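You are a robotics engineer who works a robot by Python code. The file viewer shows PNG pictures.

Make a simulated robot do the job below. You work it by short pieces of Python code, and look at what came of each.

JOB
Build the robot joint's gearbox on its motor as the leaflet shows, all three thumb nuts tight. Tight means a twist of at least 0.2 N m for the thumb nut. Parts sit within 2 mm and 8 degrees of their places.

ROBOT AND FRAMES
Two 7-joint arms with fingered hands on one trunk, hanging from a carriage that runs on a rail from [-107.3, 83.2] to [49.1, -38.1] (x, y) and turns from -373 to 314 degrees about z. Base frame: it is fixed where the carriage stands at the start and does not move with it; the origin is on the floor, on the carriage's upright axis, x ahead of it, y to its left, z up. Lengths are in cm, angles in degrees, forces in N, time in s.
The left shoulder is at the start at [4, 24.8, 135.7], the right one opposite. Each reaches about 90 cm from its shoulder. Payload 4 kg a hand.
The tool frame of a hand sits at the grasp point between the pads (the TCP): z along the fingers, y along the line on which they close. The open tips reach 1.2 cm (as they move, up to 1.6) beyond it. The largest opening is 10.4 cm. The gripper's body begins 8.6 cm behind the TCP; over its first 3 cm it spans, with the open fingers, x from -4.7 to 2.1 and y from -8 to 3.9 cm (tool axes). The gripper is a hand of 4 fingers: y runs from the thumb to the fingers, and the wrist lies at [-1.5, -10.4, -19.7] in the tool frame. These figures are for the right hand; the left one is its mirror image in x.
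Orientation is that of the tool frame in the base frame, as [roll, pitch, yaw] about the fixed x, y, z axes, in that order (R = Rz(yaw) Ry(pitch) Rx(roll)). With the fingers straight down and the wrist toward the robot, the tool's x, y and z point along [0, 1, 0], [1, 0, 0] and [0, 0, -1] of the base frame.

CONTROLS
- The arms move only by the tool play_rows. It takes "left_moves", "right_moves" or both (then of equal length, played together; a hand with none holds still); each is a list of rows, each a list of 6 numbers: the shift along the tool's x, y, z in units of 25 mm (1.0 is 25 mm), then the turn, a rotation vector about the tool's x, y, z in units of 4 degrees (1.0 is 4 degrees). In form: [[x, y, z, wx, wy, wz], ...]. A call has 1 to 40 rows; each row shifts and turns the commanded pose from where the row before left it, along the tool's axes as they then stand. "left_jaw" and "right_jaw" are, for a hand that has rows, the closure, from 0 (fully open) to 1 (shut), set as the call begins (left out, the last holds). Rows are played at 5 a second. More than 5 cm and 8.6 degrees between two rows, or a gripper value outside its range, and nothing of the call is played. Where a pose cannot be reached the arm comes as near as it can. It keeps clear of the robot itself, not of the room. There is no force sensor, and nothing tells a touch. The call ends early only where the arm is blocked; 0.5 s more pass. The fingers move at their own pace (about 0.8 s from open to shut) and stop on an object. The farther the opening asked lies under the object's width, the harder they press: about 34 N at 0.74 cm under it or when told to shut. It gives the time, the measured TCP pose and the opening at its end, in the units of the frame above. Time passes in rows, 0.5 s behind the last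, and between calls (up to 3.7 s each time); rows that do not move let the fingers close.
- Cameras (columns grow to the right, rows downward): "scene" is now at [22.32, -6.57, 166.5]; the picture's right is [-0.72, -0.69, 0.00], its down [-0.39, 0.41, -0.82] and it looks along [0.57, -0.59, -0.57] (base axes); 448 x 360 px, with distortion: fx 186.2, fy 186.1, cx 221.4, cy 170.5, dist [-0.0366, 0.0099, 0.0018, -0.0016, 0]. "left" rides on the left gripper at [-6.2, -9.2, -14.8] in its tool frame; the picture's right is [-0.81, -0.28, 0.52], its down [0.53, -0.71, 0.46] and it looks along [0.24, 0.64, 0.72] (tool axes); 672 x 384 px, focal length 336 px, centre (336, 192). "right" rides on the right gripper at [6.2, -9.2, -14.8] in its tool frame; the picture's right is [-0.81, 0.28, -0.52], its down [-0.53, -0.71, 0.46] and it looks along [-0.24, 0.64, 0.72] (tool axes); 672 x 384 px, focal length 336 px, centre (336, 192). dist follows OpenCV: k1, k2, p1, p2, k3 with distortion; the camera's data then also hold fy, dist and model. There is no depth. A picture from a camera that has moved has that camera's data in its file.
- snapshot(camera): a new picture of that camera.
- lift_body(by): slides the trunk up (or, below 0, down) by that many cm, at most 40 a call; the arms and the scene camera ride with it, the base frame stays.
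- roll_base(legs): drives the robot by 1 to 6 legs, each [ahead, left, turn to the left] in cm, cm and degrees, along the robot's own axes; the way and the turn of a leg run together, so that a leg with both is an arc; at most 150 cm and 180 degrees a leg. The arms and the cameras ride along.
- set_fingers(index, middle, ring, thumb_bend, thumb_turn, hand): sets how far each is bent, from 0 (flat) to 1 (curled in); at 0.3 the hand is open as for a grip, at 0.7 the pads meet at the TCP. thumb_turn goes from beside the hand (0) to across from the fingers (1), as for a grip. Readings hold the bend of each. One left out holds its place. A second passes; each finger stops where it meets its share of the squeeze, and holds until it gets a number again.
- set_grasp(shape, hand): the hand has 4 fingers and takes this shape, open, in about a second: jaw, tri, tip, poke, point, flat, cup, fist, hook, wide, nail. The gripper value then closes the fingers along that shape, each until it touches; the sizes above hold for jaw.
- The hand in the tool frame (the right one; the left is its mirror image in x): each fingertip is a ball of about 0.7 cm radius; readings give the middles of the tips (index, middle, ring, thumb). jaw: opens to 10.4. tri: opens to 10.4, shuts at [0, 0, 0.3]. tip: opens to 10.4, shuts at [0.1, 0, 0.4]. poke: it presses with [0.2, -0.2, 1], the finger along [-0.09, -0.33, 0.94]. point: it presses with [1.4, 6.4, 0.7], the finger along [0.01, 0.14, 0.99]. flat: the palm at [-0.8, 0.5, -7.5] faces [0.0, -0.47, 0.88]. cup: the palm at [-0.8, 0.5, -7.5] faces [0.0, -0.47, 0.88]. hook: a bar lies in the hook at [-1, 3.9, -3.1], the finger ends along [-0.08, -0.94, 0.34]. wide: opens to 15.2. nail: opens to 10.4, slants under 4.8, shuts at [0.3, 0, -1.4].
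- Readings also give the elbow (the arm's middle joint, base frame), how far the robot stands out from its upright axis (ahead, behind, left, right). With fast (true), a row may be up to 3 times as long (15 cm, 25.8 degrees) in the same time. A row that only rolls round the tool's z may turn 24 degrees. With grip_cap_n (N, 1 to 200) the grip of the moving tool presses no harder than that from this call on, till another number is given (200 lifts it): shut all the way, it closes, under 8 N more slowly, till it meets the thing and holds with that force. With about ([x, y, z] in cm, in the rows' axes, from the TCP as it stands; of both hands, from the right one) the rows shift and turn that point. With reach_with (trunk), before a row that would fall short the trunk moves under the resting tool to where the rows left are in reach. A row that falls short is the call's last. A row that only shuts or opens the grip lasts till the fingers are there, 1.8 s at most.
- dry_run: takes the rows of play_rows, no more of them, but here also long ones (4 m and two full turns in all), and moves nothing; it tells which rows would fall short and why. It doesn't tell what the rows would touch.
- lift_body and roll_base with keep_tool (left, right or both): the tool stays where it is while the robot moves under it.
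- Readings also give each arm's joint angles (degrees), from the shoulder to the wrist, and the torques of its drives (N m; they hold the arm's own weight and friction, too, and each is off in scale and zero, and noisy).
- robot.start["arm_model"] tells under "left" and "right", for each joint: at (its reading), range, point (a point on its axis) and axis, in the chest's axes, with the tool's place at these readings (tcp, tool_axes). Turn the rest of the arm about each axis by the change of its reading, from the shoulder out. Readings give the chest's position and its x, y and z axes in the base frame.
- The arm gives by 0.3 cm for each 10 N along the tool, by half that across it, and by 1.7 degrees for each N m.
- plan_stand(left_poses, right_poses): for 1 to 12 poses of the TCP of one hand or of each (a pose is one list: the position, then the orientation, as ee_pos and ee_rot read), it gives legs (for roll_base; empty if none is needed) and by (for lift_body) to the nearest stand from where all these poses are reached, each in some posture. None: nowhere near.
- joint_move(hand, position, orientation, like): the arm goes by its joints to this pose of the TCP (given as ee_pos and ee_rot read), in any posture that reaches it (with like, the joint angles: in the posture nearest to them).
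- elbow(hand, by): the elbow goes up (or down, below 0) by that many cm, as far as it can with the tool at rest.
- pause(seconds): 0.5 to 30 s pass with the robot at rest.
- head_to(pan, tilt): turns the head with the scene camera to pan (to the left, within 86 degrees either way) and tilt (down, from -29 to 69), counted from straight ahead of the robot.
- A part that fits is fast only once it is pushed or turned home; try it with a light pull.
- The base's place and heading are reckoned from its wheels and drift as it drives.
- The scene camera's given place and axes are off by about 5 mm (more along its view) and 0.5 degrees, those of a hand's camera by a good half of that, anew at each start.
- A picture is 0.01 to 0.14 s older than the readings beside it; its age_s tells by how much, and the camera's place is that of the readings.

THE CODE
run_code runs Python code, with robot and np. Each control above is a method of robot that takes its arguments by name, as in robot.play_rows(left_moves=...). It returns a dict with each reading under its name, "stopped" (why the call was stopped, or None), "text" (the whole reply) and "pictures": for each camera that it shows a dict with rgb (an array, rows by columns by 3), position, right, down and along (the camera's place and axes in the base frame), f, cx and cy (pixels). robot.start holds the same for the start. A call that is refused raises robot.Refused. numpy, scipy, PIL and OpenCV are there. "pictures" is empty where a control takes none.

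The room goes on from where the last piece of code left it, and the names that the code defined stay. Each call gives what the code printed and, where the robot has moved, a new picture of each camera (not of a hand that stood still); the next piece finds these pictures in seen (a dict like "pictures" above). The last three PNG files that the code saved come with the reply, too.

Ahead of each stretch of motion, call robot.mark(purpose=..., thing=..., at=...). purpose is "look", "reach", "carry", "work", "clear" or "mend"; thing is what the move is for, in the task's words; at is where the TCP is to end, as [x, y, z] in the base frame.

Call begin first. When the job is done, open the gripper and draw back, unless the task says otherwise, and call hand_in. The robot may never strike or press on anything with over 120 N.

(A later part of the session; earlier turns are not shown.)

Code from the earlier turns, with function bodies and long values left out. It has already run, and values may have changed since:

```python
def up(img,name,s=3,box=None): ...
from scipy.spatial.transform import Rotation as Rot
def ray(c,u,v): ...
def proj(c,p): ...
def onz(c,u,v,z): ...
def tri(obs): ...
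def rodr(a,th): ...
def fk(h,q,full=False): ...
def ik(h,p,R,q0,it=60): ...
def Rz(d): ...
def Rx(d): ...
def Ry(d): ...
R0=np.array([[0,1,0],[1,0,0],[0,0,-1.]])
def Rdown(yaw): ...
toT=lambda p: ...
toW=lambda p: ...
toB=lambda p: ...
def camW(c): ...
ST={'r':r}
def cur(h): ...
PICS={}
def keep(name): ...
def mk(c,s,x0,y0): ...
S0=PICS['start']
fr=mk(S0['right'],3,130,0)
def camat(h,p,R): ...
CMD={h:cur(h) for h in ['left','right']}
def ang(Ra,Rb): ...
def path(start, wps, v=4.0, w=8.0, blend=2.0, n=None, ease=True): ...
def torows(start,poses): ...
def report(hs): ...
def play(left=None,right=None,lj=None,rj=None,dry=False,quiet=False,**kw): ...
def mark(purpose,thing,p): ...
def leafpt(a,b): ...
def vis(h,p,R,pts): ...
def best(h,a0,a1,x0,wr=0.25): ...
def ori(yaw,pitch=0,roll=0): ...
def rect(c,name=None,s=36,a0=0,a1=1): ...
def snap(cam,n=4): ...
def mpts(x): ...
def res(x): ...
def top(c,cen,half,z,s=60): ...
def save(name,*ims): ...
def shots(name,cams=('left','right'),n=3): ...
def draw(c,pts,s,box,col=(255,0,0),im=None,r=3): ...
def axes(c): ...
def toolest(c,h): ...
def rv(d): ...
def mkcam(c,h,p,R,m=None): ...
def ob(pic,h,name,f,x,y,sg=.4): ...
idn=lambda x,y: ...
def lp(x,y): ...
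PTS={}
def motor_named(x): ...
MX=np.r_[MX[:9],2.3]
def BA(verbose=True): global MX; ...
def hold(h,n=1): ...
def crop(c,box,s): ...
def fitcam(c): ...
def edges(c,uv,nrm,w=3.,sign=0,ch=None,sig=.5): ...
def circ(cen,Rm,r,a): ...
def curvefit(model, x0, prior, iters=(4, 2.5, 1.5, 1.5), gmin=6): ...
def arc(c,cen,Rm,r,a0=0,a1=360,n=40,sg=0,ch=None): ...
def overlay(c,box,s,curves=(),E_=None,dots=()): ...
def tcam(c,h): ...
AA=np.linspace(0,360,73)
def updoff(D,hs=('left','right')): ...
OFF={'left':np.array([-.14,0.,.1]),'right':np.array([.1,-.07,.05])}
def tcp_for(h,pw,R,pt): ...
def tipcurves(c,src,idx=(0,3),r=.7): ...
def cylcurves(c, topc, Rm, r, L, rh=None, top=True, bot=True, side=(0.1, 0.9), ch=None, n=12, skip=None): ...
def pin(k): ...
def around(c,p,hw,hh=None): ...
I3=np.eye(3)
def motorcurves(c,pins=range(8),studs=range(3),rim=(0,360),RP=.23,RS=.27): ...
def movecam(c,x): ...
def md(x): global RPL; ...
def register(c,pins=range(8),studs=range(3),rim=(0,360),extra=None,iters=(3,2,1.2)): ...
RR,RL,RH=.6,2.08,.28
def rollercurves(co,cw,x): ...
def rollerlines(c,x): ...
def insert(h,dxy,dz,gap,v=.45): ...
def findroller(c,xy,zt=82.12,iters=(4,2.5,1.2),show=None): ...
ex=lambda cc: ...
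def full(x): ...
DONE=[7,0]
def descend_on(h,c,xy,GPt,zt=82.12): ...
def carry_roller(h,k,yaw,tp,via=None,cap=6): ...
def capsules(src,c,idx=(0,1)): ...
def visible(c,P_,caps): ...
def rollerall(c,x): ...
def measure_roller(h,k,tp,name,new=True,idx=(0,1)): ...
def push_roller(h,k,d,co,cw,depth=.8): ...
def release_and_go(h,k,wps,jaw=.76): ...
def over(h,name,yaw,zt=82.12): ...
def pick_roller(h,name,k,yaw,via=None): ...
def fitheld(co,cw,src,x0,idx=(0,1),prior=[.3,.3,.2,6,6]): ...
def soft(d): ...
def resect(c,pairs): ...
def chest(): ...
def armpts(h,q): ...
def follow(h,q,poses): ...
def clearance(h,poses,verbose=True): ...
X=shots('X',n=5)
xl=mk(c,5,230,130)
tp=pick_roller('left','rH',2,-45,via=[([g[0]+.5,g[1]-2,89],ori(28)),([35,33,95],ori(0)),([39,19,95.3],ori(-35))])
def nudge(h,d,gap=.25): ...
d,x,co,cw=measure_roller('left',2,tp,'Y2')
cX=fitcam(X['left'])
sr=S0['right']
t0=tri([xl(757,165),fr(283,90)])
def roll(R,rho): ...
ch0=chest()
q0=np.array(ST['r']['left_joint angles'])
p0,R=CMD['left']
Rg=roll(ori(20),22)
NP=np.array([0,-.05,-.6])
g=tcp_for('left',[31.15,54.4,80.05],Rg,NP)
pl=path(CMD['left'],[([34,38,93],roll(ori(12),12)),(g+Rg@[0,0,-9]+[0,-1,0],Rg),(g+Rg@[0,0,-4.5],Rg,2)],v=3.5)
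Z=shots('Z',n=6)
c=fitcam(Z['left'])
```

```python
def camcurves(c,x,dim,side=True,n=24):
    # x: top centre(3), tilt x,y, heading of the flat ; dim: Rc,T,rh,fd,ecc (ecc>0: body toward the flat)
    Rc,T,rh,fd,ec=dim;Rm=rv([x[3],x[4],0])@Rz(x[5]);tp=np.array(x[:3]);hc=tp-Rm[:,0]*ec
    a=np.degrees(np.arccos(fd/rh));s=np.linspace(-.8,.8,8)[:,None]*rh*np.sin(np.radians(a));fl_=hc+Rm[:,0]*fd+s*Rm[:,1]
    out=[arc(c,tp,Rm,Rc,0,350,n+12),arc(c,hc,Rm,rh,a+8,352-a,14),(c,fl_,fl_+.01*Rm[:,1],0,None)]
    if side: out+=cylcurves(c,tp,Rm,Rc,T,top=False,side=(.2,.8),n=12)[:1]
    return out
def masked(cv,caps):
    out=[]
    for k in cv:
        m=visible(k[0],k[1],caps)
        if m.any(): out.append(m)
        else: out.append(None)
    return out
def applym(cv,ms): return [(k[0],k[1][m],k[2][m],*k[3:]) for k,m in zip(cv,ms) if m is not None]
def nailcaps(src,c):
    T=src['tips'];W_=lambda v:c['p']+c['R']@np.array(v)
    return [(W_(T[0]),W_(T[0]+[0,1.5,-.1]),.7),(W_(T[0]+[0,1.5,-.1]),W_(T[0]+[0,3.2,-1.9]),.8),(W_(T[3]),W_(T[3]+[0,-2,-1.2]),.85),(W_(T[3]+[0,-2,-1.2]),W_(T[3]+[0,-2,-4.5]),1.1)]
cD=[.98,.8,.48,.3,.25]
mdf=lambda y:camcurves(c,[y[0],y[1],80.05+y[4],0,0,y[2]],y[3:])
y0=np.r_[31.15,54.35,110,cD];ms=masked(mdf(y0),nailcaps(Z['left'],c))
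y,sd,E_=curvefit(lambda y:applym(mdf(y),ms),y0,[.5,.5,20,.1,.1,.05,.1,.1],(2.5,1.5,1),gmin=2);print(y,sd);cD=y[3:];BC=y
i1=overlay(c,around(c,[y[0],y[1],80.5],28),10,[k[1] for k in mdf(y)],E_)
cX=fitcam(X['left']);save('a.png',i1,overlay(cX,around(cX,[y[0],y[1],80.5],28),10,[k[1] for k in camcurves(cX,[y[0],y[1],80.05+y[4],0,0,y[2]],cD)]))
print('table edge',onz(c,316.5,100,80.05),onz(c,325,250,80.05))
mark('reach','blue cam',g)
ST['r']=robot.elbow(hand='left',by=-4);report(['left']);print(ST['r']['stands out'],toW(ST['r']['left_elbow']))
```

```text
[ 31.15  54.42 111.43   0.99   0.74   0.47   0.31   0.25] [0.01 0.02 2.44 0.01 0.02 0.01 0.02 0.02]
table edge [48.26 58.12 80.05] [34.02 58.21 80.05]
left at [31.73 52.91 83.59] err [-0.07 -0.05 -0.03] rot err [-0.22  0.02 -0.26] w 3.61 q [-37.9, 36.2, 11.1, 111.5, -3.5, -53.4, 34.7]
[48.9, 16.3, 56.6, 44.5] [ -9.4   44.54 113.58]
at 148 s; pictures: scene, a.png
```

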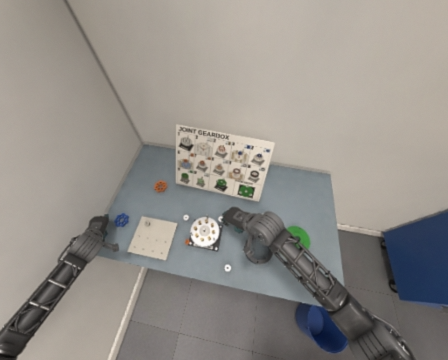

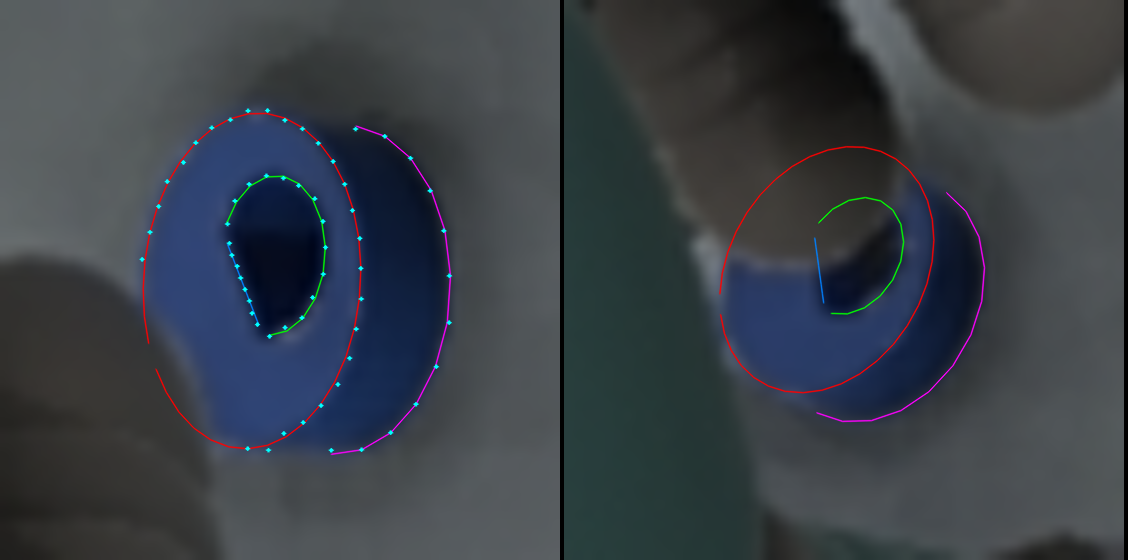

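```python
Rg=roll(ori(15),25);g=tcp_for('left',[31.15,54.42,80.05],Rg,NP)
for spot,y1 in [((47,29),-55),((47,29),-45),((49,33),-50),((48,27),-60)]:
    y2=y1+164;s=np.array([*spot,79.5])
    ps=path(CMD['left'],[(g,Rg),(g+[0,-3,5],Rg),(s+[0,0,5],roll(ori(y1),25)),(s,roll(ori(y1),25))]);print(spot,y1,end=' ');clearance('left',ps)
    ps+=path(ps[-1],[(s+[0,0,4],ori(y1+20)),(s+[0,0,4],ori(y1+90)),(s+[0,0,4],ori(y2)),(s,ori(y2))]);clearance('left',ps)
    ps+=path(ps[-1],[(s+[0,0,8],ori(y2-30)),(s+[0,-3,14],ori(10)),([40,11,94],ori(-22))]);clearance('left',ps)
```

```text
(47, 29) -55 ik err 0.02 max elbow y 51.2 max wrist y 44.3 end q [  6.  52. -44.  97.  29. -23. -18.]
ik err 0.02 max elbow y 51.2 max wrist y 44.3 end q [  13.   -2.   -8.   73.  -33. -103.  114.]
ik err 0.02 max elbow y 51.2 max wrist y 44.3 end q [ -0.  32. -35. 127.  11. -71.  26.]
(47, 29) -45 ik err 0.02 max elbow y 49.1 max wrist y 44.4 end q [ -1.  46. -35.  98.  15. -31.  -7.]
ik err 0.02 max elbow y 49.1 max wrist y 44.4 end q [  17.   -8.    2.   68.  -41. -103.  118.]
ik err 0.02 max elbow y 49.1 max wrist y 44.4 end q [ -5.  27. -30. 127.   9. -73.  19.]
(49, 33) -50 ik err 0.02 max elbow y 51.5 max wrist y 44.3 end q [  7.  53. -43.  92.  32. -22. -18.]
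ik err 0.02 max elbow y 51.5 max wrist y 44.3 end q [  19.    2.   -7.   66.  -28. -102.  118.]
ik err 0.02 max elbow y 51.5 max wrist y 44.3 end q [  1.  34. -37. 127.  12. -71.  28.]
(48, 27) -60 ik err 0.02 max elbow y 51.2 max wrist y 44.4 end q [ 11.  52. -50.  95.  36. -22. -26.]
ik err 0.02 max elbow y 51.2 max wrist y 44.4 end q [  14.   -1.  -12.   71.  -31. -102.  114.]
ik err 0.02 max elbow y 51.2 max wrist y 44.4 end q [  1.  34. -37. 127.  12. -71.  28.]
at 148 s; pictures: none, as the robot has not moved
```

```python
c=fitcam(Z['left']);OFF['left']=np.array([-.12,-.02,.0])
NC=np.array([-.2,-.05,-1.42])
cen=np.array([BC[0],BC[1],80.05+.72]);g=tcp_for('left',cen,Rg,NC)
print('prev off',c['p']-Z['left']['cmd'][0]);g=cen-Rg@NC-(c['p']-Z['left']['cmd'][0])
play(left=path(CMD['left'],[(g+[0,-.25,1.6],Rg),(g,Rg,.7)],v=1.3,blend=1));print(ST['r']['stands out'],ST['r']['left_fingertips'])
D_=shots('Z2',('left',));c2=fitcam(D_['left'])
print('cam in tool',c2['R'].T@(cen-c2['p']))
save('a.png',overlay(c2,around(c2,cen,55),6,[k[1] for k in camcurves(c2,[BC[0],BC[1],80.8,0,0,BC[2]],cD)]+tipcurves(c2,D_['left'])))
```

```text
prev off [-0.06 -0.07 -0.02]
left at [30.98 55.43 79.51] err [-0.08  0.18 -0.08] rot err [ 0.14 -0.15  0.02] w 3.61 q [-37.0, 36.3, 8.8, 102.9, -7.8, -44.0, 33.6]
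[48.9, 16.2, 58.6, 44.5] [[-0.23, 2.48, -1.34], [0.88, -0.44, -4.72], [2.52, -0.68, -5.53], [-0.13, -2.59, -1.47]]
cam in tool [-0.42 -0.08 -1.53]
at 150 s; pictures: scene, left, a.png
```

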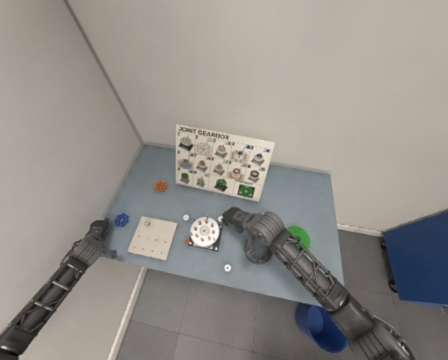

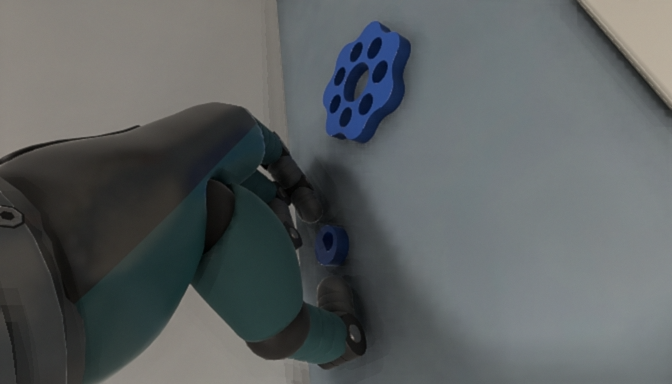

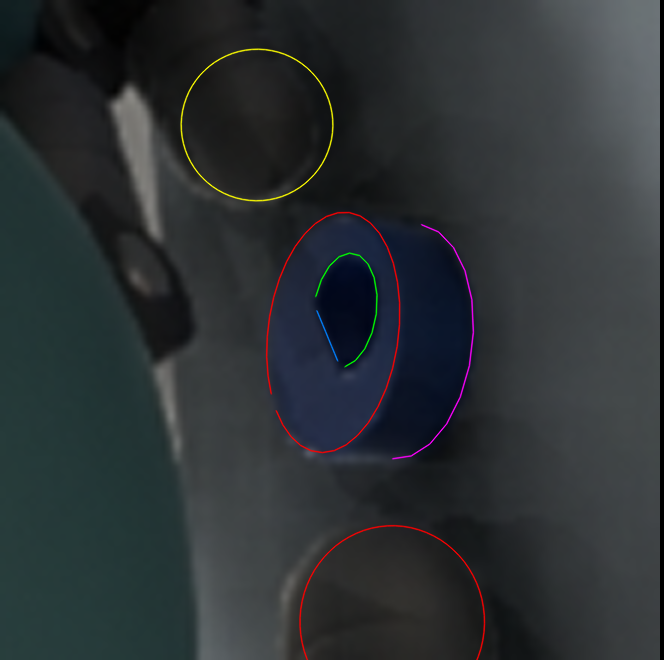

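```python
p0,R=CMD['left'];xh=np.array([-np.sin(np.radians(15)),np.cos(np.radians(15)),0])
play(left=path(CMD['left'],[(p0-.22*xh-[0,0,.15],None,.4)]));print(ST['r']['left_fingertips'])
play(left=hold('left'),lj=1,grip_cap_n=5);print(ST['r']['left_fingertips'])
p0,R=CMD['left'];SP=np.array([47.5,29.5,80.05]);mark('carry','blue cam',SP)
play(left=path(CMD['left'],[(p0+[0,-.2,2.4],None,.8),(p0+[1,-3,5],None,2)],blend=1));print(ST['r']['left_fingertips'])
D_=shots('Z3',('left',),6);c2=fitcam(D_['left'])
save('a.png',overlay(c2,around(c2,c2['p']+c2['R']@NC,45),7,tipcurves(c2,D_['left'])))
```

```text
left at [31.07 55.24 79.64] err [-0.04  0.2   0.2 ] rot err [ 0.24 -0.5   0.15] w 3.5 q [-36.7, 35.9, 8.7, 102.9, -8.3, -43.9, 33.7]
[[-0.19, 2.49, -1.37], [0.88, -0.44, -4.72], [2.52, -0.68, -5.53], [-0.13, -2.59, -1.47]]
left at [31.26 55.12 79.62] err [0.14 0.08 0.18] rot err [-0.   -0.38 -0.07] w 2.53 q [-36.7, 35.9, 8.6, 102.9, -8.2, -44.0, 33.7]
[[-0.23, 1.84, -1.5], [0.88, -0.44, -4.72], [2.52, -0.68, -5.53], [-0.2, -1.99, -1.5]]
left at [32.15 52.18 84.39] err [ 0.04  0.14 -0.05] rot err [ 0.02 -0.09  0.06] w 0.0 q [-38.7, 36.7, 10.0, 113.4, -6.1, -53.1, 32.0]
[[-0.41, 0.28, -1.33], [0.88, -0.44, -4.72], [2.52, -0.68, -5.53], [-0.24, -1.16, -1.51]]
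at 153 s; pictures: scene, left, a.png
```

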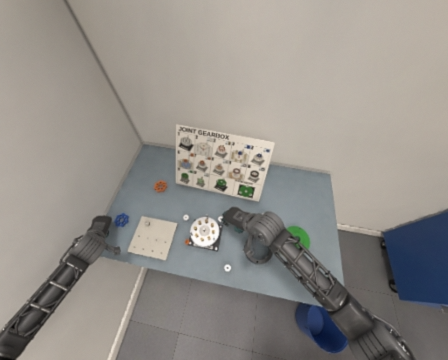

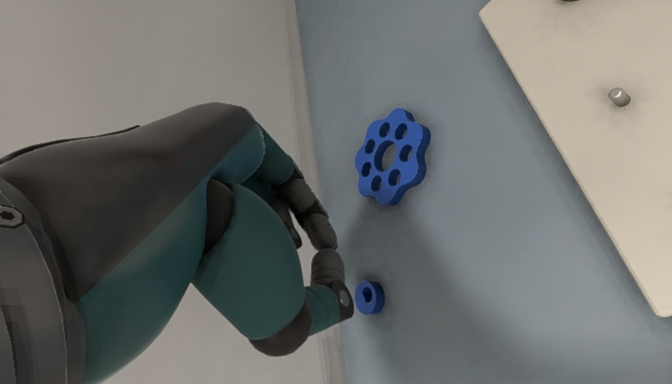

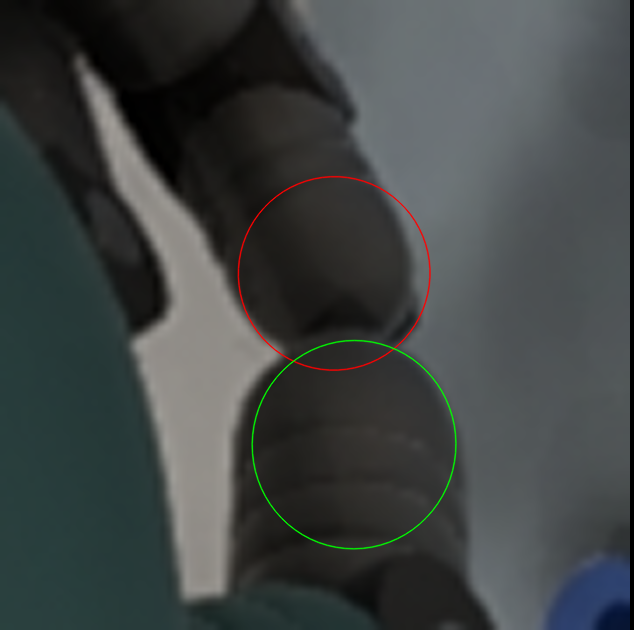

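```python
mdf=lambda y:camcurves(c2,[y[0],y[1],80.8,0,0,y[2]],cD)
y,sd,E_=curvefit(mdf,BC[:3],[.5,.5,20],(3,2,1),gmin=2);print(y)
mark('mend','blue cam',p0)
g=p0+[0,0,.12]
play(left=path(CMD['left'],[(g+[0,-.2,1.8],R),(g,R,.8)],v=1.3,blend=1),lj=.69);print(ST['r']['left_fingertips'])
play(left=hold('left'),lj=1,grip_cap_n=9);print(ST['r']['left_fingertips'])
D_=shots('Z3',('left',),6);c2=fitcam(D_['left'])
save('a.png',overlay(c2,around(c2,c2['p']+c2['R']@NC,45),7,tipcurves(c2,D_['left'])))
```

```text
[ 31.03  54.51 110.52]
left at [31.08 55.27 79.62] err [-0.03  0.23  0.06] rot err [-0.   -0.38  0.03] w 3.14 q [-36.8, 35.9, 8.7, 103.0, -8.2, -44.0, 33.6]
[[-0.24, 2.33, -1.41], [0.88, -0.44, -4.72], [2.52, -0.68, -5.53], [-0.26, -2.36, -1.45]]
left at [31.29 55.26 79.66] err [0.18 0.22 0.1 ] rot err [-0.   -0.38  0.03] w 2.1 q [-36.8, 36.0, 8.7, 102.9, -8.1, -43.9, 33.6]
[[-0.28, 1.57, -1.44], [0.88, -0.44, -4.72], [2.52, -0.68, -5.53], [-0.26, -1.82, -1.49]]
at 156 s; pictures: scene, left, a.png
```

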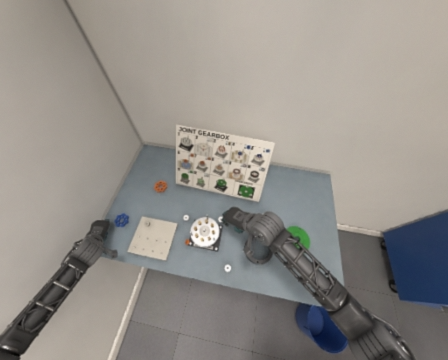

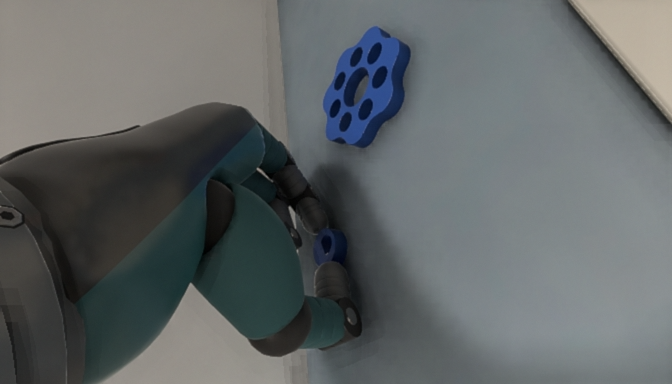

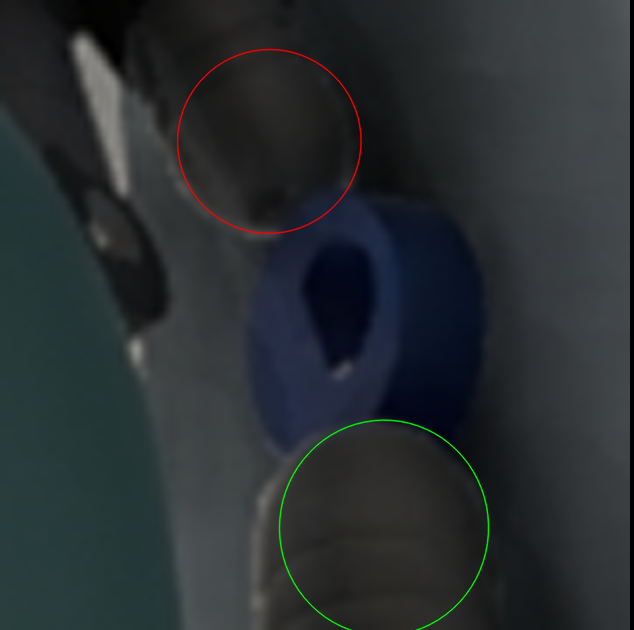

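```python
p0,R=CMD['left'];mark('carry','blue cam',SP)
play(left=hold('left',3));print(ST['r']['left_fingertips'])
play(left=path(CMD['left'],[(p0+[0,0,.4],None,.2),(p0+[0,-.2,2.4],None,.8)],blend=1));print(ST['r']['left_fingertips'])
D_=shots('Z3',('left',),6);c2=fitcam(D_['left'])
save('a.png',overlay(c2,around(c2,c2['p']+c2['R']@NC,45),7,tipcurves(c2,D_['left'])))
```

```text
left at [31.12 55.24 79.7 ] err [0.01 0.2  0.14] rot err [-0.   -0.38  0.03] w 1.5 q [-36.8, 36.0, 8.7, 103.0, -8.1, -44.0, 33.6]
[[-0.41, 1.41, -1.44], [0.85, -0.38, -5.33], [2.57, -0.71, -6.13], [-0.32, -1.6, -1.48]]
left at [30.99 55.   81.88] err [-0.12  0.16 -0.08] rot err [-0.05 -0.2   0.12] w 1.47 q [-39.2, 37.3, 10.8, 107.3, -5.7, -46.8, 32.7]
[[-0.41, 1.41, -1.44], [0.85, -0.31, -5.6], [2.52, -0.44, -6.3], [-0.32, -1.6, -1.48]]
at 159 s; pictures: scene, left, a.png
```

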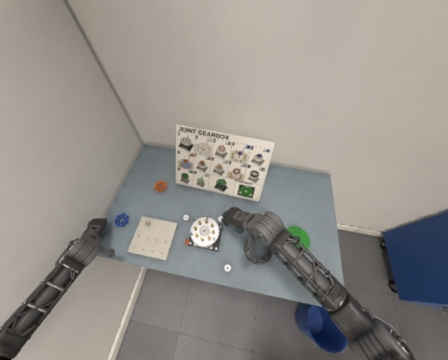

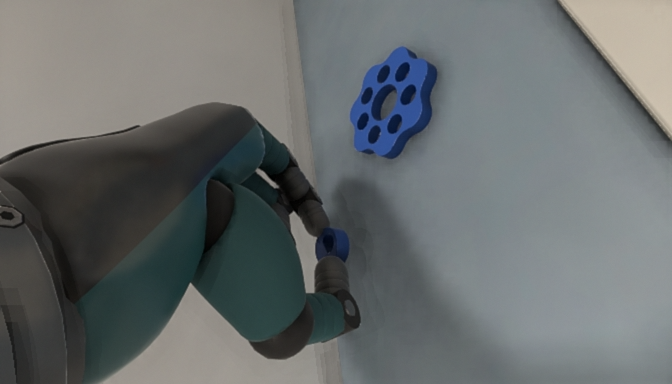

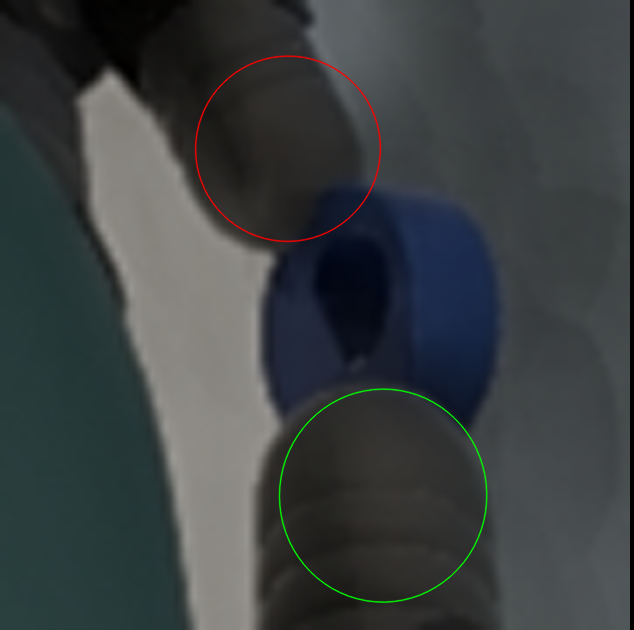

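```python
def fitcamheld(cs,src,cw,x0,dim,prior=[.4,.4,.3,10,10,15],its=(3,2,1.2),capf=None):
    caps=(capf or nailcaps)(src,cw);x=np.array(x0,float)
    for it in (its,(1.5,1)):
        f=lambda y:sum([camcurves(c,y,dim) for c in cs],[]);ms=masked(f(x),caps)
        x,sd,E_=curvefit(lambda y:applym(f(y),ms),x,prior,it,gmin=1.5)
    return x,sd,E_
x0=c2['p']+c2['R']@[-.45,-.08,-1.45]
x,sd,E_=fitcamheld([c2],D_['left'],c2,[*x0,0,0,111],cD);print(x,sd)
save('b.png',overlay(c2,around(c2,x[:3],30),8,[k[1] for k in camcurves(c2,x,cD)],E_))
Rc_=rv([x[3],x[4],0])@Rz(x[5]);Rtc=c2['R'].T@Rc_;ptc=c2['R'].T@(x[:3]-c2['p']);print(ptc)
R1=Rz(-60)@CMD['left'][1]
g=SP+[0,0,.78]-R1@ptc-OFF['left']
p0,R=CMD['left']
pl=path(CMD['left'],[(p0+[1,-4,3.5],R),([41,39,87],Rz(-28)@R),(g+[0,0,3.5],R1),(g,R1,.9)],v=3);clearance('left',pl)
play(left=pl);print(ST['r']['stands out'],ST['r']['left_fingertips'])
D_=shots('Z4',('left',),6);c2=fitcam(D_['left'])
save('a.png',crop(c2,around(c2,SP,45),7))
```

```text
[ 31.13  54.17  83.02  -0.23  -1.11 113.47] [0.05 0.1  0.07 0.57 0.98 2.61]
[-0.28 -0.09 -1.31]
ik err 0.02 max elbow y 48.4 max wrist y 44.9 end q [  1.  46. -35.  96.  19. -30. -10.]
left at [48.31 30.16 79.87] err [0.06 0.14 0.11] rot err [-0.06 -0.2  -0.08] w 1.5 q [0.4, 46.0, -34.5, 96.2, 19.4, -29.6, -10.3]
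[51.7, 9.4, 55.2, 44.5] [[-0.41, 1.41, -1.44], [0.85, -0.31, -5.6], [2.52, -0.44, -6.3], [-0.24, -1.58, -1.55]]
at 163 s; pictures: scene, left, b.png, a.png
```

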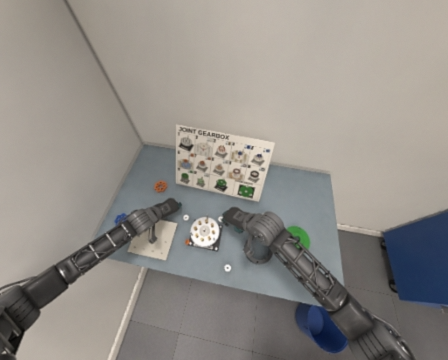

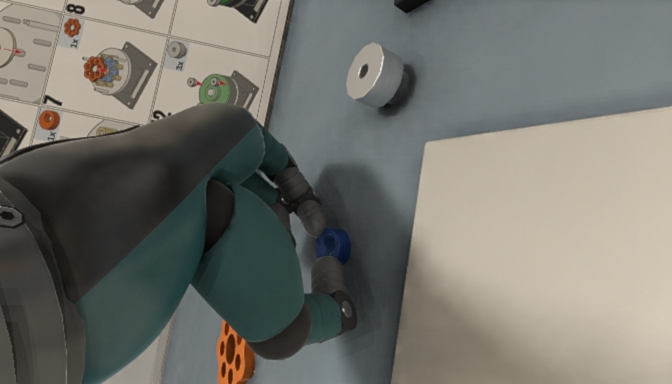

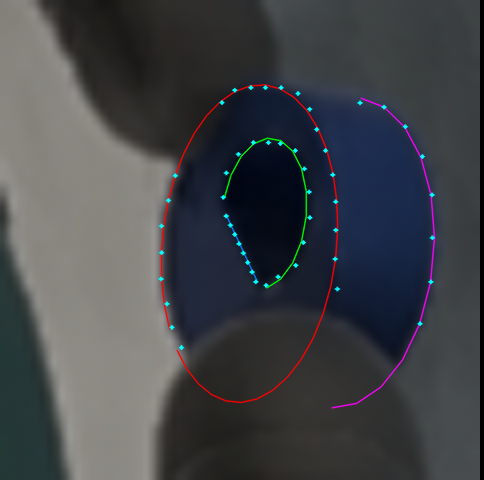

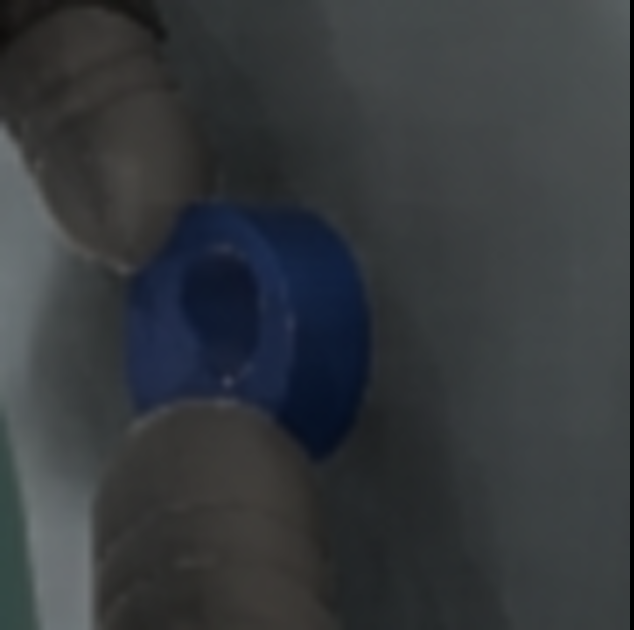

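```python
mark('reach','blue cam',SP)
play(left=hold('left'),lj=.68,quiet=True)
p0,R=CMD['left'];R2=ori(120);g2=tcp_for('left',SP+[0,0,.8+2.6],R2,NC)
pl=path(CMD['left'],[(p0+[0,0,2],R,1),(g2+[0,0,1],roll(ori(-10),10)),(g2+[0,0,1],ori(60)),(g2,R2)],v=3,w=8.4)
clearance('left',pl);play(left=pl,dry=True)
play(left=pl);print(ST['r']['left_fingertips'],toW(ST['r']['left_elbow']))
D_=shots('Z5',('left',),6);c2=fitcam(D_['left'])
mdf=lambda y:camcurves(c2,[y[0],y[1],80.8,0,0,y[2]],cD);y0=[*SP[:2],53]
ms=masked(mdf(y0),nailcaps(D_['left'],c2))
y,sd,E_=curvefit(lambda y:applym(mdf(y),ms),y0,[.5,.5,20],(5,3,2,1),gmin=2);print(y,sd)
save('a.png',overlay(c2,around(c2,SP,30),9,[k[1] for k in mdf(y)],E_))
```

```text
ik err 0.02 max elbow y 47.3 max wrist y 32.5 end q [  18.  -14.   10.   71.  -50. -102.  112.]
every row is in reach
left fingertips at the last pose, as now bent (base frame): [[98.3, -36.8, 83.4], [96.8, -39.3, 86.9], [95.1, -39.5, 87.7], [97.5, -41.6, 83.5]]
left at [47.32 29.37 82.04] err [-0.1  -0.1   0.01] rot err [-0.09 -0.05  0.2 ] w 3.36 q [17.3, -0.8, -7.4, 71.4, -29.1, -110.2, 122.2]
[[-0.12, 2.41, -1.44], [0.92, -0.44, -4.59], [2.45, -0.75, -5.57], [-0.17, -2.54, -1.51]] [ 16.58  23.89 105.45]
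[47.51 29.47 51.3 ] [0.01 0.01 2.24]
at 169 s; pictures: scene, left, a.png
```

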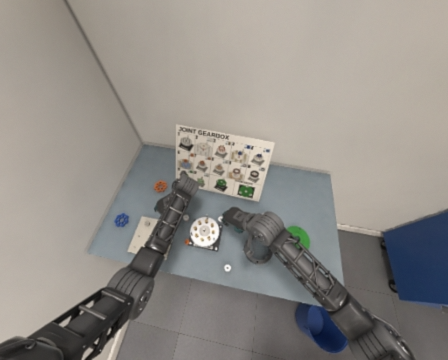

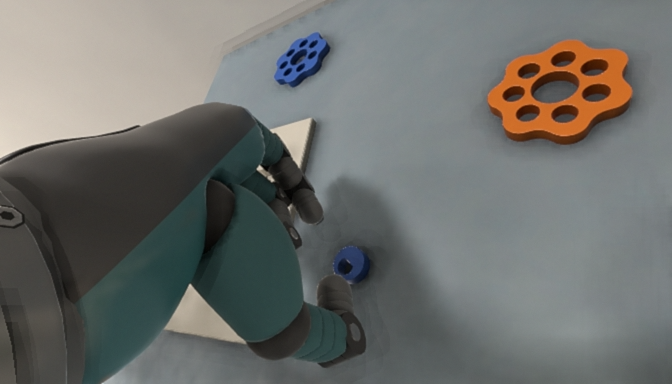

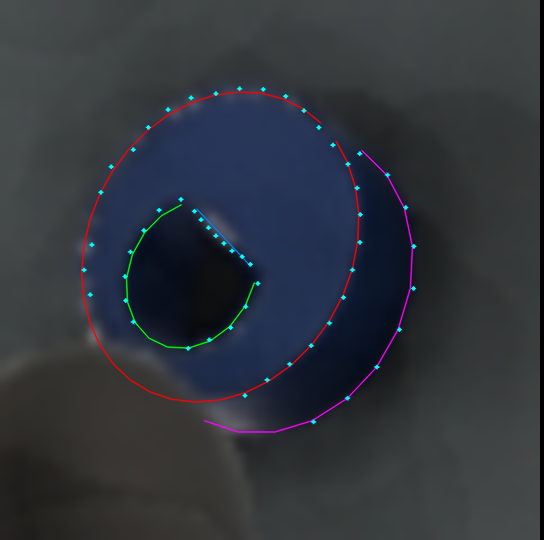

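```python
NC=np.array([-.22,-.08,-1.45])
def grip(h,cap,n=3):
    play(**{h:hold(h),h[0]+'j':1},grip_cap_n=cap,quiet=True)
    play(**{h:hold(h,n)},quiet=True);print('w',ST['r'][h+'_gripper_width'],ST['r'][h+'_fingertips'])
cen=np.array([y[0],y[1],80.05+.8]);dv=cen-(c2['p']+c2['R']@NC);print(dv)
p0,R=CMD['left']
play(left=path(CMD['left'],[(p0+dv*[1,1,.4],None),(p0+dv,None)],v=.9,blend=1))
grip('left',9,2)
assert 1.2<ST['r']['left_gripper_width']<1.9
p0,R=CMD['left'];mark('carry','blue cam',[40,11,88.5])
play(left=path(CMD['left'],[(p0+[0,0,2.4],None,.8),(p0+[0,0,4],Rz(-8)@R,2)],blend=1),quiet=True);print(ST['r']['left_fingertips'])
D_=shots('Z6',('left',),6);c2=fitcam(D_['left'])
x,sd,E_=fitcamheld([c2],D_['left'],c2,[*(c2['p']+c2['R']@NC),0,0,y[2]-8],cD,prior=[.3,.3,.1,10,10,15]);print(x,sd)
Rc_=rv([x[3],x[4],0])@Rz(x[5]);Rtc=c2['R'].T@Rc_;ptc=c2['R'].T@(x[:3]-c2['p']);print(ptc)
i1=overlay(c2,around(c2,x[:3],30),8,[k[1] for k in camcurves(c2,x,cD)],E_)
# shaft flat from the first motor pictures
def shaftcurves(c,y):
    r,fd,a,zt=y;Rm=Rz(a);tp=np.array([MX[0],MX[1],zt]);al=np.degrees(np.arccos(fd/r));s=np.linspace(-.7,.7,8)[:,None]*r*np.sin(np.radians(al))
    fl_=np.array([MX[0],MX[1],MX[2]])+Rm[:,0]*fd+s*Rm[:,1];out=[(c,fl_,fl_+.01*Rm[:,1],0,None)]
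    for sg in (1,-1):
        e=circ(tp,Rm,r,np.array([sg*al]))[0]-np.linspace(.3,2.2,10)[:,None]*[0,0,1.];out.append((c,e,e-[0,0,.01],0,None))
    return out
cC,cF=PICS['C']['right']['fit'],PICS['F']['right']['fit']
ys,sd,E2=curvefit(lambda y:shaftcurves(cC,y)+shaftcurves(cF,y),[.43,.28,-89.5,90.05],[.05,.1,20,.01],(2,1.2),gmin=2);print('shaft',ys,sd)
save('a.png',i1,overlay(cC,around(cC,[40,11,89],24),10,[k[1] for k in shaftcurves(cC,ys)],E2[:3]),overlay(cF,around(cF,[40,11,89],24),10,[k[1] for k in shaftcurves(cF,ys)],E2[3:]))
```

```text
[-0.09 -0.   -2.64]
left at [47.28 29.59 79.39] err [-0.06  0.13  0.  ] rot err [-0.14  0.04  0.  ] w 3.36 q [17.7, -1.1, -7.0, 66.5, -28.9, -106.1, 124.1]
w 1.36 [[-0.27, 1.4, -1.33], [0.8, -0.32, -5.51], [2.46, -0.67, -6.37], [-0.29, -1.54, -1.54]]
[[-0.27, 1.4, -1.33], [0.8, -0.27, -5.93], [2.49, -0.52, -6.57], [-0.29, -1.54, -1.54]]
[47.4  29.7  84.79  4.87  9.43 57.47] [0.05 0.04 0.08 2.2  1.94 3.33]
[-0.21 -0.   -1.37]
shaft [  0.45   0.28 -86.22  90.05] [0.01 0.01 1.24 0.01]
at 174 s; pictures: scene, left, a.png
```

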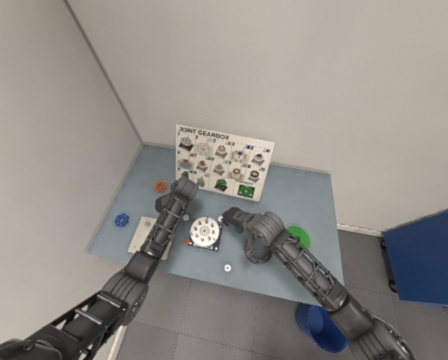

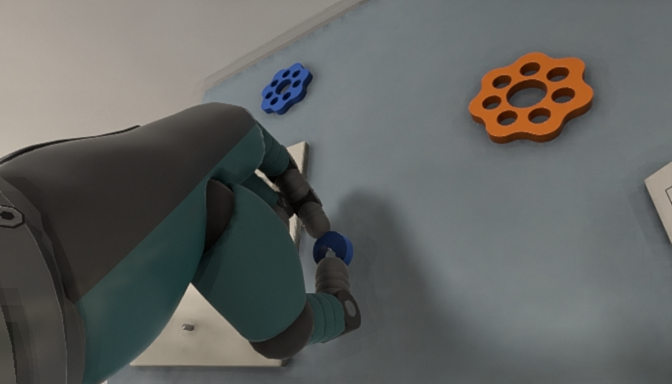

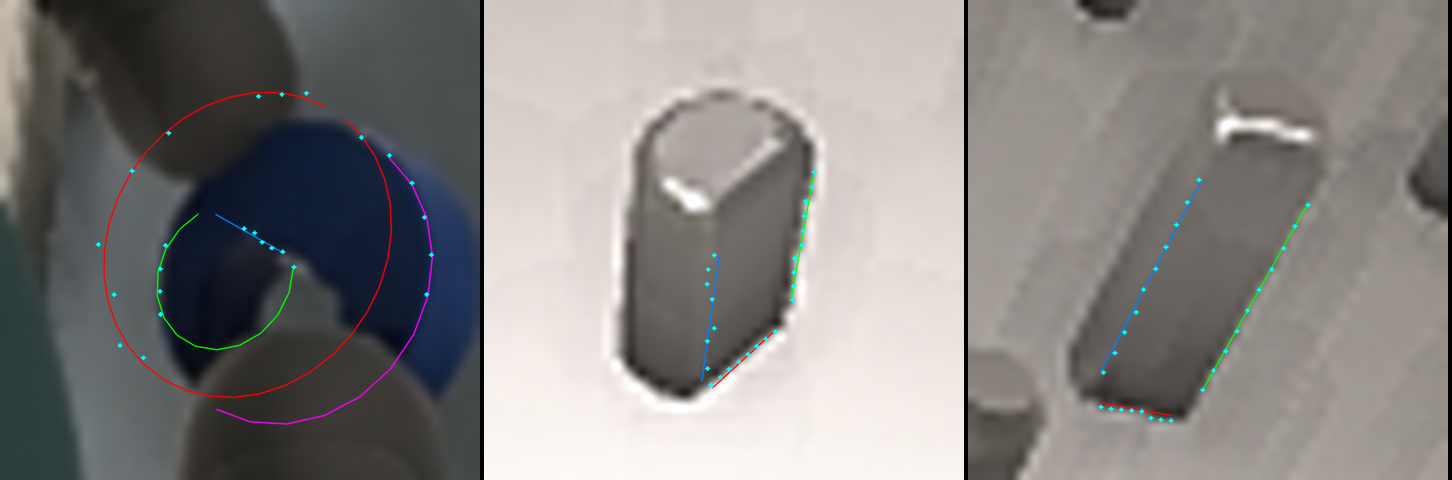

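```python
b=around(c2,x[:3],30);o_,d_=ray(*mk(c2,8,*b[:2])(283,262));res_=[]
for zt in (-1.3,-1.0,-.7):
    x0=o_+d_*((c2['p'][2]-zt)-o_[2])/d_[2]
    x,sd,E_=fitcamheld([c2],D_['left'],c2,[*x0,0,0,y[2]-8],cD,prior=[.3,.3,.3,10,10,15],its=(2.5,2,1.2));print(x,sd,c2['R'].T@(x[:3]-c2['p']))
im=dict(c2,rgb=np.clip(c2['rgb']*2.0,0,255).astype(np.uint8));b=around(c2,x[:3],30)
save('a.png',overlay(im,b,10,[k[1] for k in camcurves(c2,x,cD)],E_),crop(im,b,10))
```

```text
[47.48 29.64 84.35  8.66  3.34 52.25] [0.05 0.04 0.08 1.57 0.85 2.41] [-0.26 -0.09 -0.93]
[47.47 29.64 84.34  8.78  3.33 52.17] [0.05 0.04 0.08 1.63 0.85 2.45] [-0.26 -0.09 -0.92]
[47.47 29.64 84.34  9.08  3.4  51.73] [0.05 0.04 0.08 1.66 0.87 2.27] [-0.26 -0.09 -0.92]
at 174 s; pictures: a.png
```

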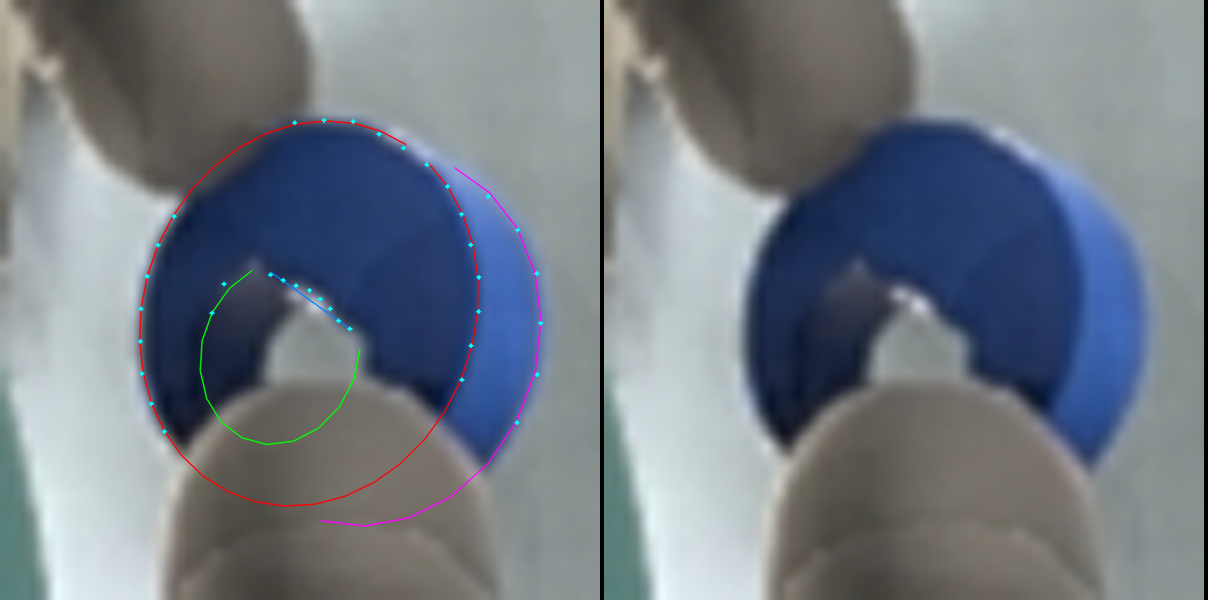

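```python
Rc_=rv([x[3]*.9,x[4]*.9,0])@Rz(x[5]-2);Rtc=c2['R'].T@Rc_;ptc=c2['R'].T@(x[:3]-c2['p'])
SH=np.array([MX[0],MX[1],MX[2]+MX[9]]);FLAT=-88.
Rg=Rz(FLAT)@Rtc.T;topc=SH+Rz(FLAT)@[cD[4],0,cD[1]+.6];OFF['left']=np.array([-.14,.05,.04])
g=tcp_for('left',topc,Rg,ptc);print(g,Rot.from_matrix(Rg@R0.T).as_euler('xyz',degrees=True))
p0,R=CMD['left']
pl=path(CMD['left'],[([46.5,28,91],ori(70)),([44,23,94.5],ori(25)),([g[0],g[1]+1,94.5],Rg),([g[0],g[1],93],Rg),(g,Rg,1.2)],v=2.5,w=7);clearance('left',pl)
play(left=pl);print(ST['r']['left_fingertips'])
def reg2(name,extra=None,n=6):
    D=shots(name,n=n)
    ex=lambda cc:sum([cylcurves(cc,pin(j)-[0,0,MX[4]-RL],I3,RR,RL,n=8) for j in range(8)],[])
    cs={h:register(D[h],[],extra=extra or ex)[0] for h in ['left','right']}
    return D,cs['left'],cs['right']
D_,cl,cr_=reg2('Z7')
x0=np.r_[cl['p']+cl['R']@ptc,0,0,FLAT]
x,sd,E_=fitcamheld([cl,cr_],D_['left'],cl,x0,cD,prior=[.3,.3,.3,8,8,10]);print(x,sd)
def bright(c,k=1.6): return dict(c,rgb=np.clip(c['rgb']*k,0,255).astype(np.uint8))
def holebot(x,dim):
    Rm=rv([x[3],x[4],0])@Rz(x[5]);return x[:3]-Rm[:,0]*dim[4]-Rm[:,2]*dim[1]
print('hole vs shaft',holebot(x,cD)-SH)
save('a.png',*[overlay(bright(c),around(c,x[:3]-[0,0,.5],34),9,[k[1] for k in camcurves(c,x,cD)]+[circ(SH,I3,.43,AA)]) for c in (cl,cr_)])
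```

```text
[40.2  11.03 90.43] [  0.08   8.82 -25.59]
ik err 0.01 max elbow y 42.2 max wrist y 19.7 end q [  8.  33. -41. 118.  19. -74.  24.]
left at [39.98 11.08 90.41] err [-0.23  0.05 -0.02] rot err [-0.16 -0.16  0.2 ] w 1.27 q [7.2, 33.3, -40.6, 119.1, 18.7, -74.1, 24.1]
[[-0.34, 1.3, -1.29], [0.8, -0.27, -5.93], [2.52, -0.37, -6.66], [-0.17, -1.61, -1.43]]
reg left [ 0.05 -0.02  0.08 -0.03  0.18 -0.11] inl 217 / 412 off [-0.14  0.04  0.11]
reg right [ 0.05  0.03  0.03 -0.03  0.02 -0.01] inl 252 / 411 off [0.05 0.09 0.25]
[ 39.88  10.8   91.66  -1.9    2.15 -88.29] [0.01 0.01 0.01 0.53 0.55 1.88]
hole vs shaft [-0.15 -0.04  0.86]
at 179 s; pictures: scene, left, a.png
```

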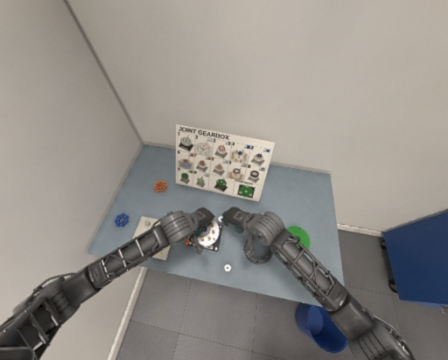

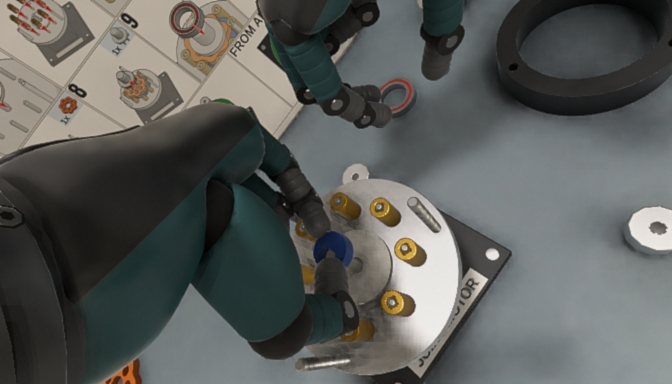

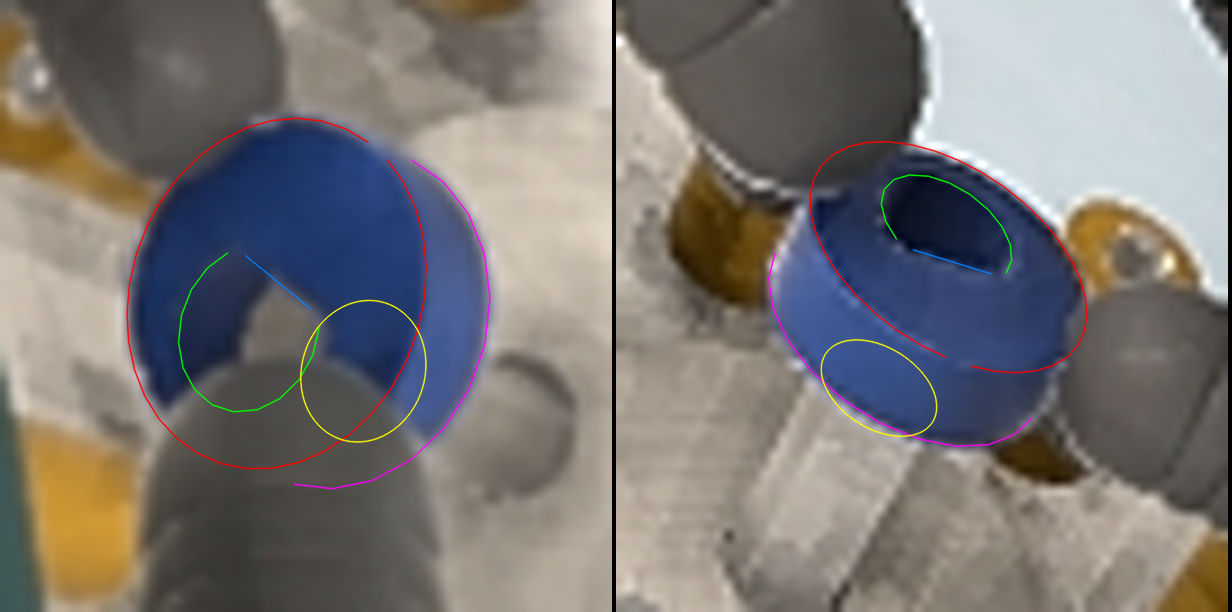

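```python
def fitcam2(cs,src,cw,x0,dim,dp=[.03,.06,.02,.03,.02],capf=None):
    caps=(capf or nailcaps)(src,cw);y=np.r_[x0,dim]
    f=lambda y:sum([camcurves(c,y[:6],y[6:]) for c in cs],[])
    for it in ((2.5,2),(1.5,1)):
        ms=masked(f(y),caps);y,sd,E_=curvefit(lambda y:applym(f(y),ms),y,[.3,.3,.3,8,8,10]+dp,it,gmin=1.5)
    n0=sum(m is not None for m in ms[:len(ms)//len(cs)])
    return y,sd,[E_[:n0],E_[n0:]]
y,sd,EE=fitcam2([cl,cr_],D_['left'],cl,x-[0,0,.04,0,0,0],cD);print(y,sd);print('hole vs shaft',holebot(y[:6],y[6:])-SH)
def showcam(y,EE,cs): save('a.png',*[overlay(bright(c),around(c,y[:3]-[0,0,.5],30),10,[k[1] for k in camcurves(c,y[:6],y[6:])]+[circ(SH,I3,.43,AA)],E) for c,E in zip(cs,EE)])
showcam(y,EE,(cl,cr_))
```

```text
[ 39.88  10.8   91.66  -2.09   1.57 -86.5    0.98   0.76   0.49   0.32   0.26] [0.01 0.01 0.01 0.61 0.65 1.7  0.01 0.01 0.01 0.01 0.01]
hole vs shaft [-0.15 -0.04  0.84]
at 179 s; pictures: a.png
```

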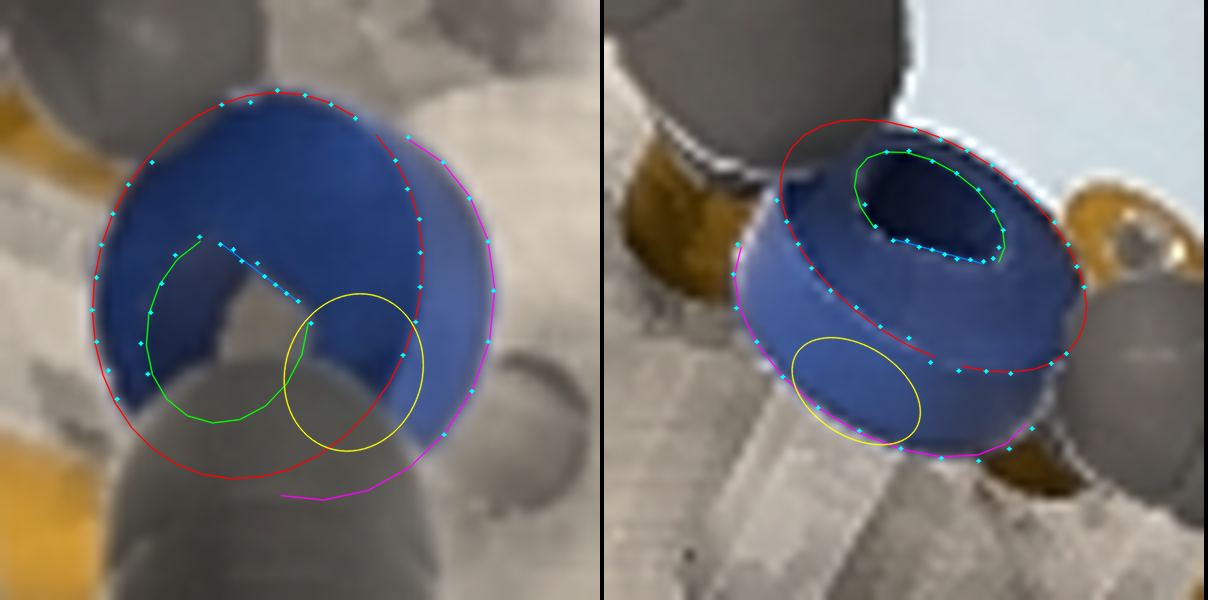

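```python
cD=y[6:]
def corr(h,d,gap,dR=None,about=None):
    p0,R=CMD[h];e=soft(np.array(d));p=p0-[e[0],e[1],d[2]-gap]
    if dR is not None: p=p+(dR-I3)@(p0-about);R=dR@R
    return p,R
hb=holebot(y[:6],cD);d=hb-SH
play(left=path(CMD['left'],[(*corr('left',d,.2,rv([1.5,-1.2,0]),hb),.3)]))
D_,cl,cr_=reg2('Z8')
y,sd,EE=fitcam2([cl,cr_],D_['left'],cl,np.r_[y[:3]-[d[0],d[1],d[2]-.2],0,0,FLAT],cD,[.005]*5);print(y);hb=holebot(y[:6],cD);d=hb-SH;print('hole vs shaft',d)
showcam(y,EE,(cl,cr_))
```

```text
left at [40.15 11.19 89.9 ] err [-0.14  0.13  0.11] rot err [-0.17  0.21  0.2 ] w 1.27 q [7.4, 32.7, -41.6, 118.1, 16.5, -74.0, 24.3]
reg left [ 0.07 -0.08 -0.01 -0.09  0.17 -0.09] inl 217 / 412 off [-0.05  0.02  0.1 ]
reg right [ 0.05  0.05 -0.01  0.01  0.07  0.03] inl 232 / 411 off [0.04 0.1  0.21]
[ 40.05  10.78  91.01  -1.07   0.43 -87.24   0.98   0.76   0.49   0.32   0.26]
hole vs shaft [ 0.04 -0.04  0.19]
at 181 s; pictures: scene, left, a.png
```

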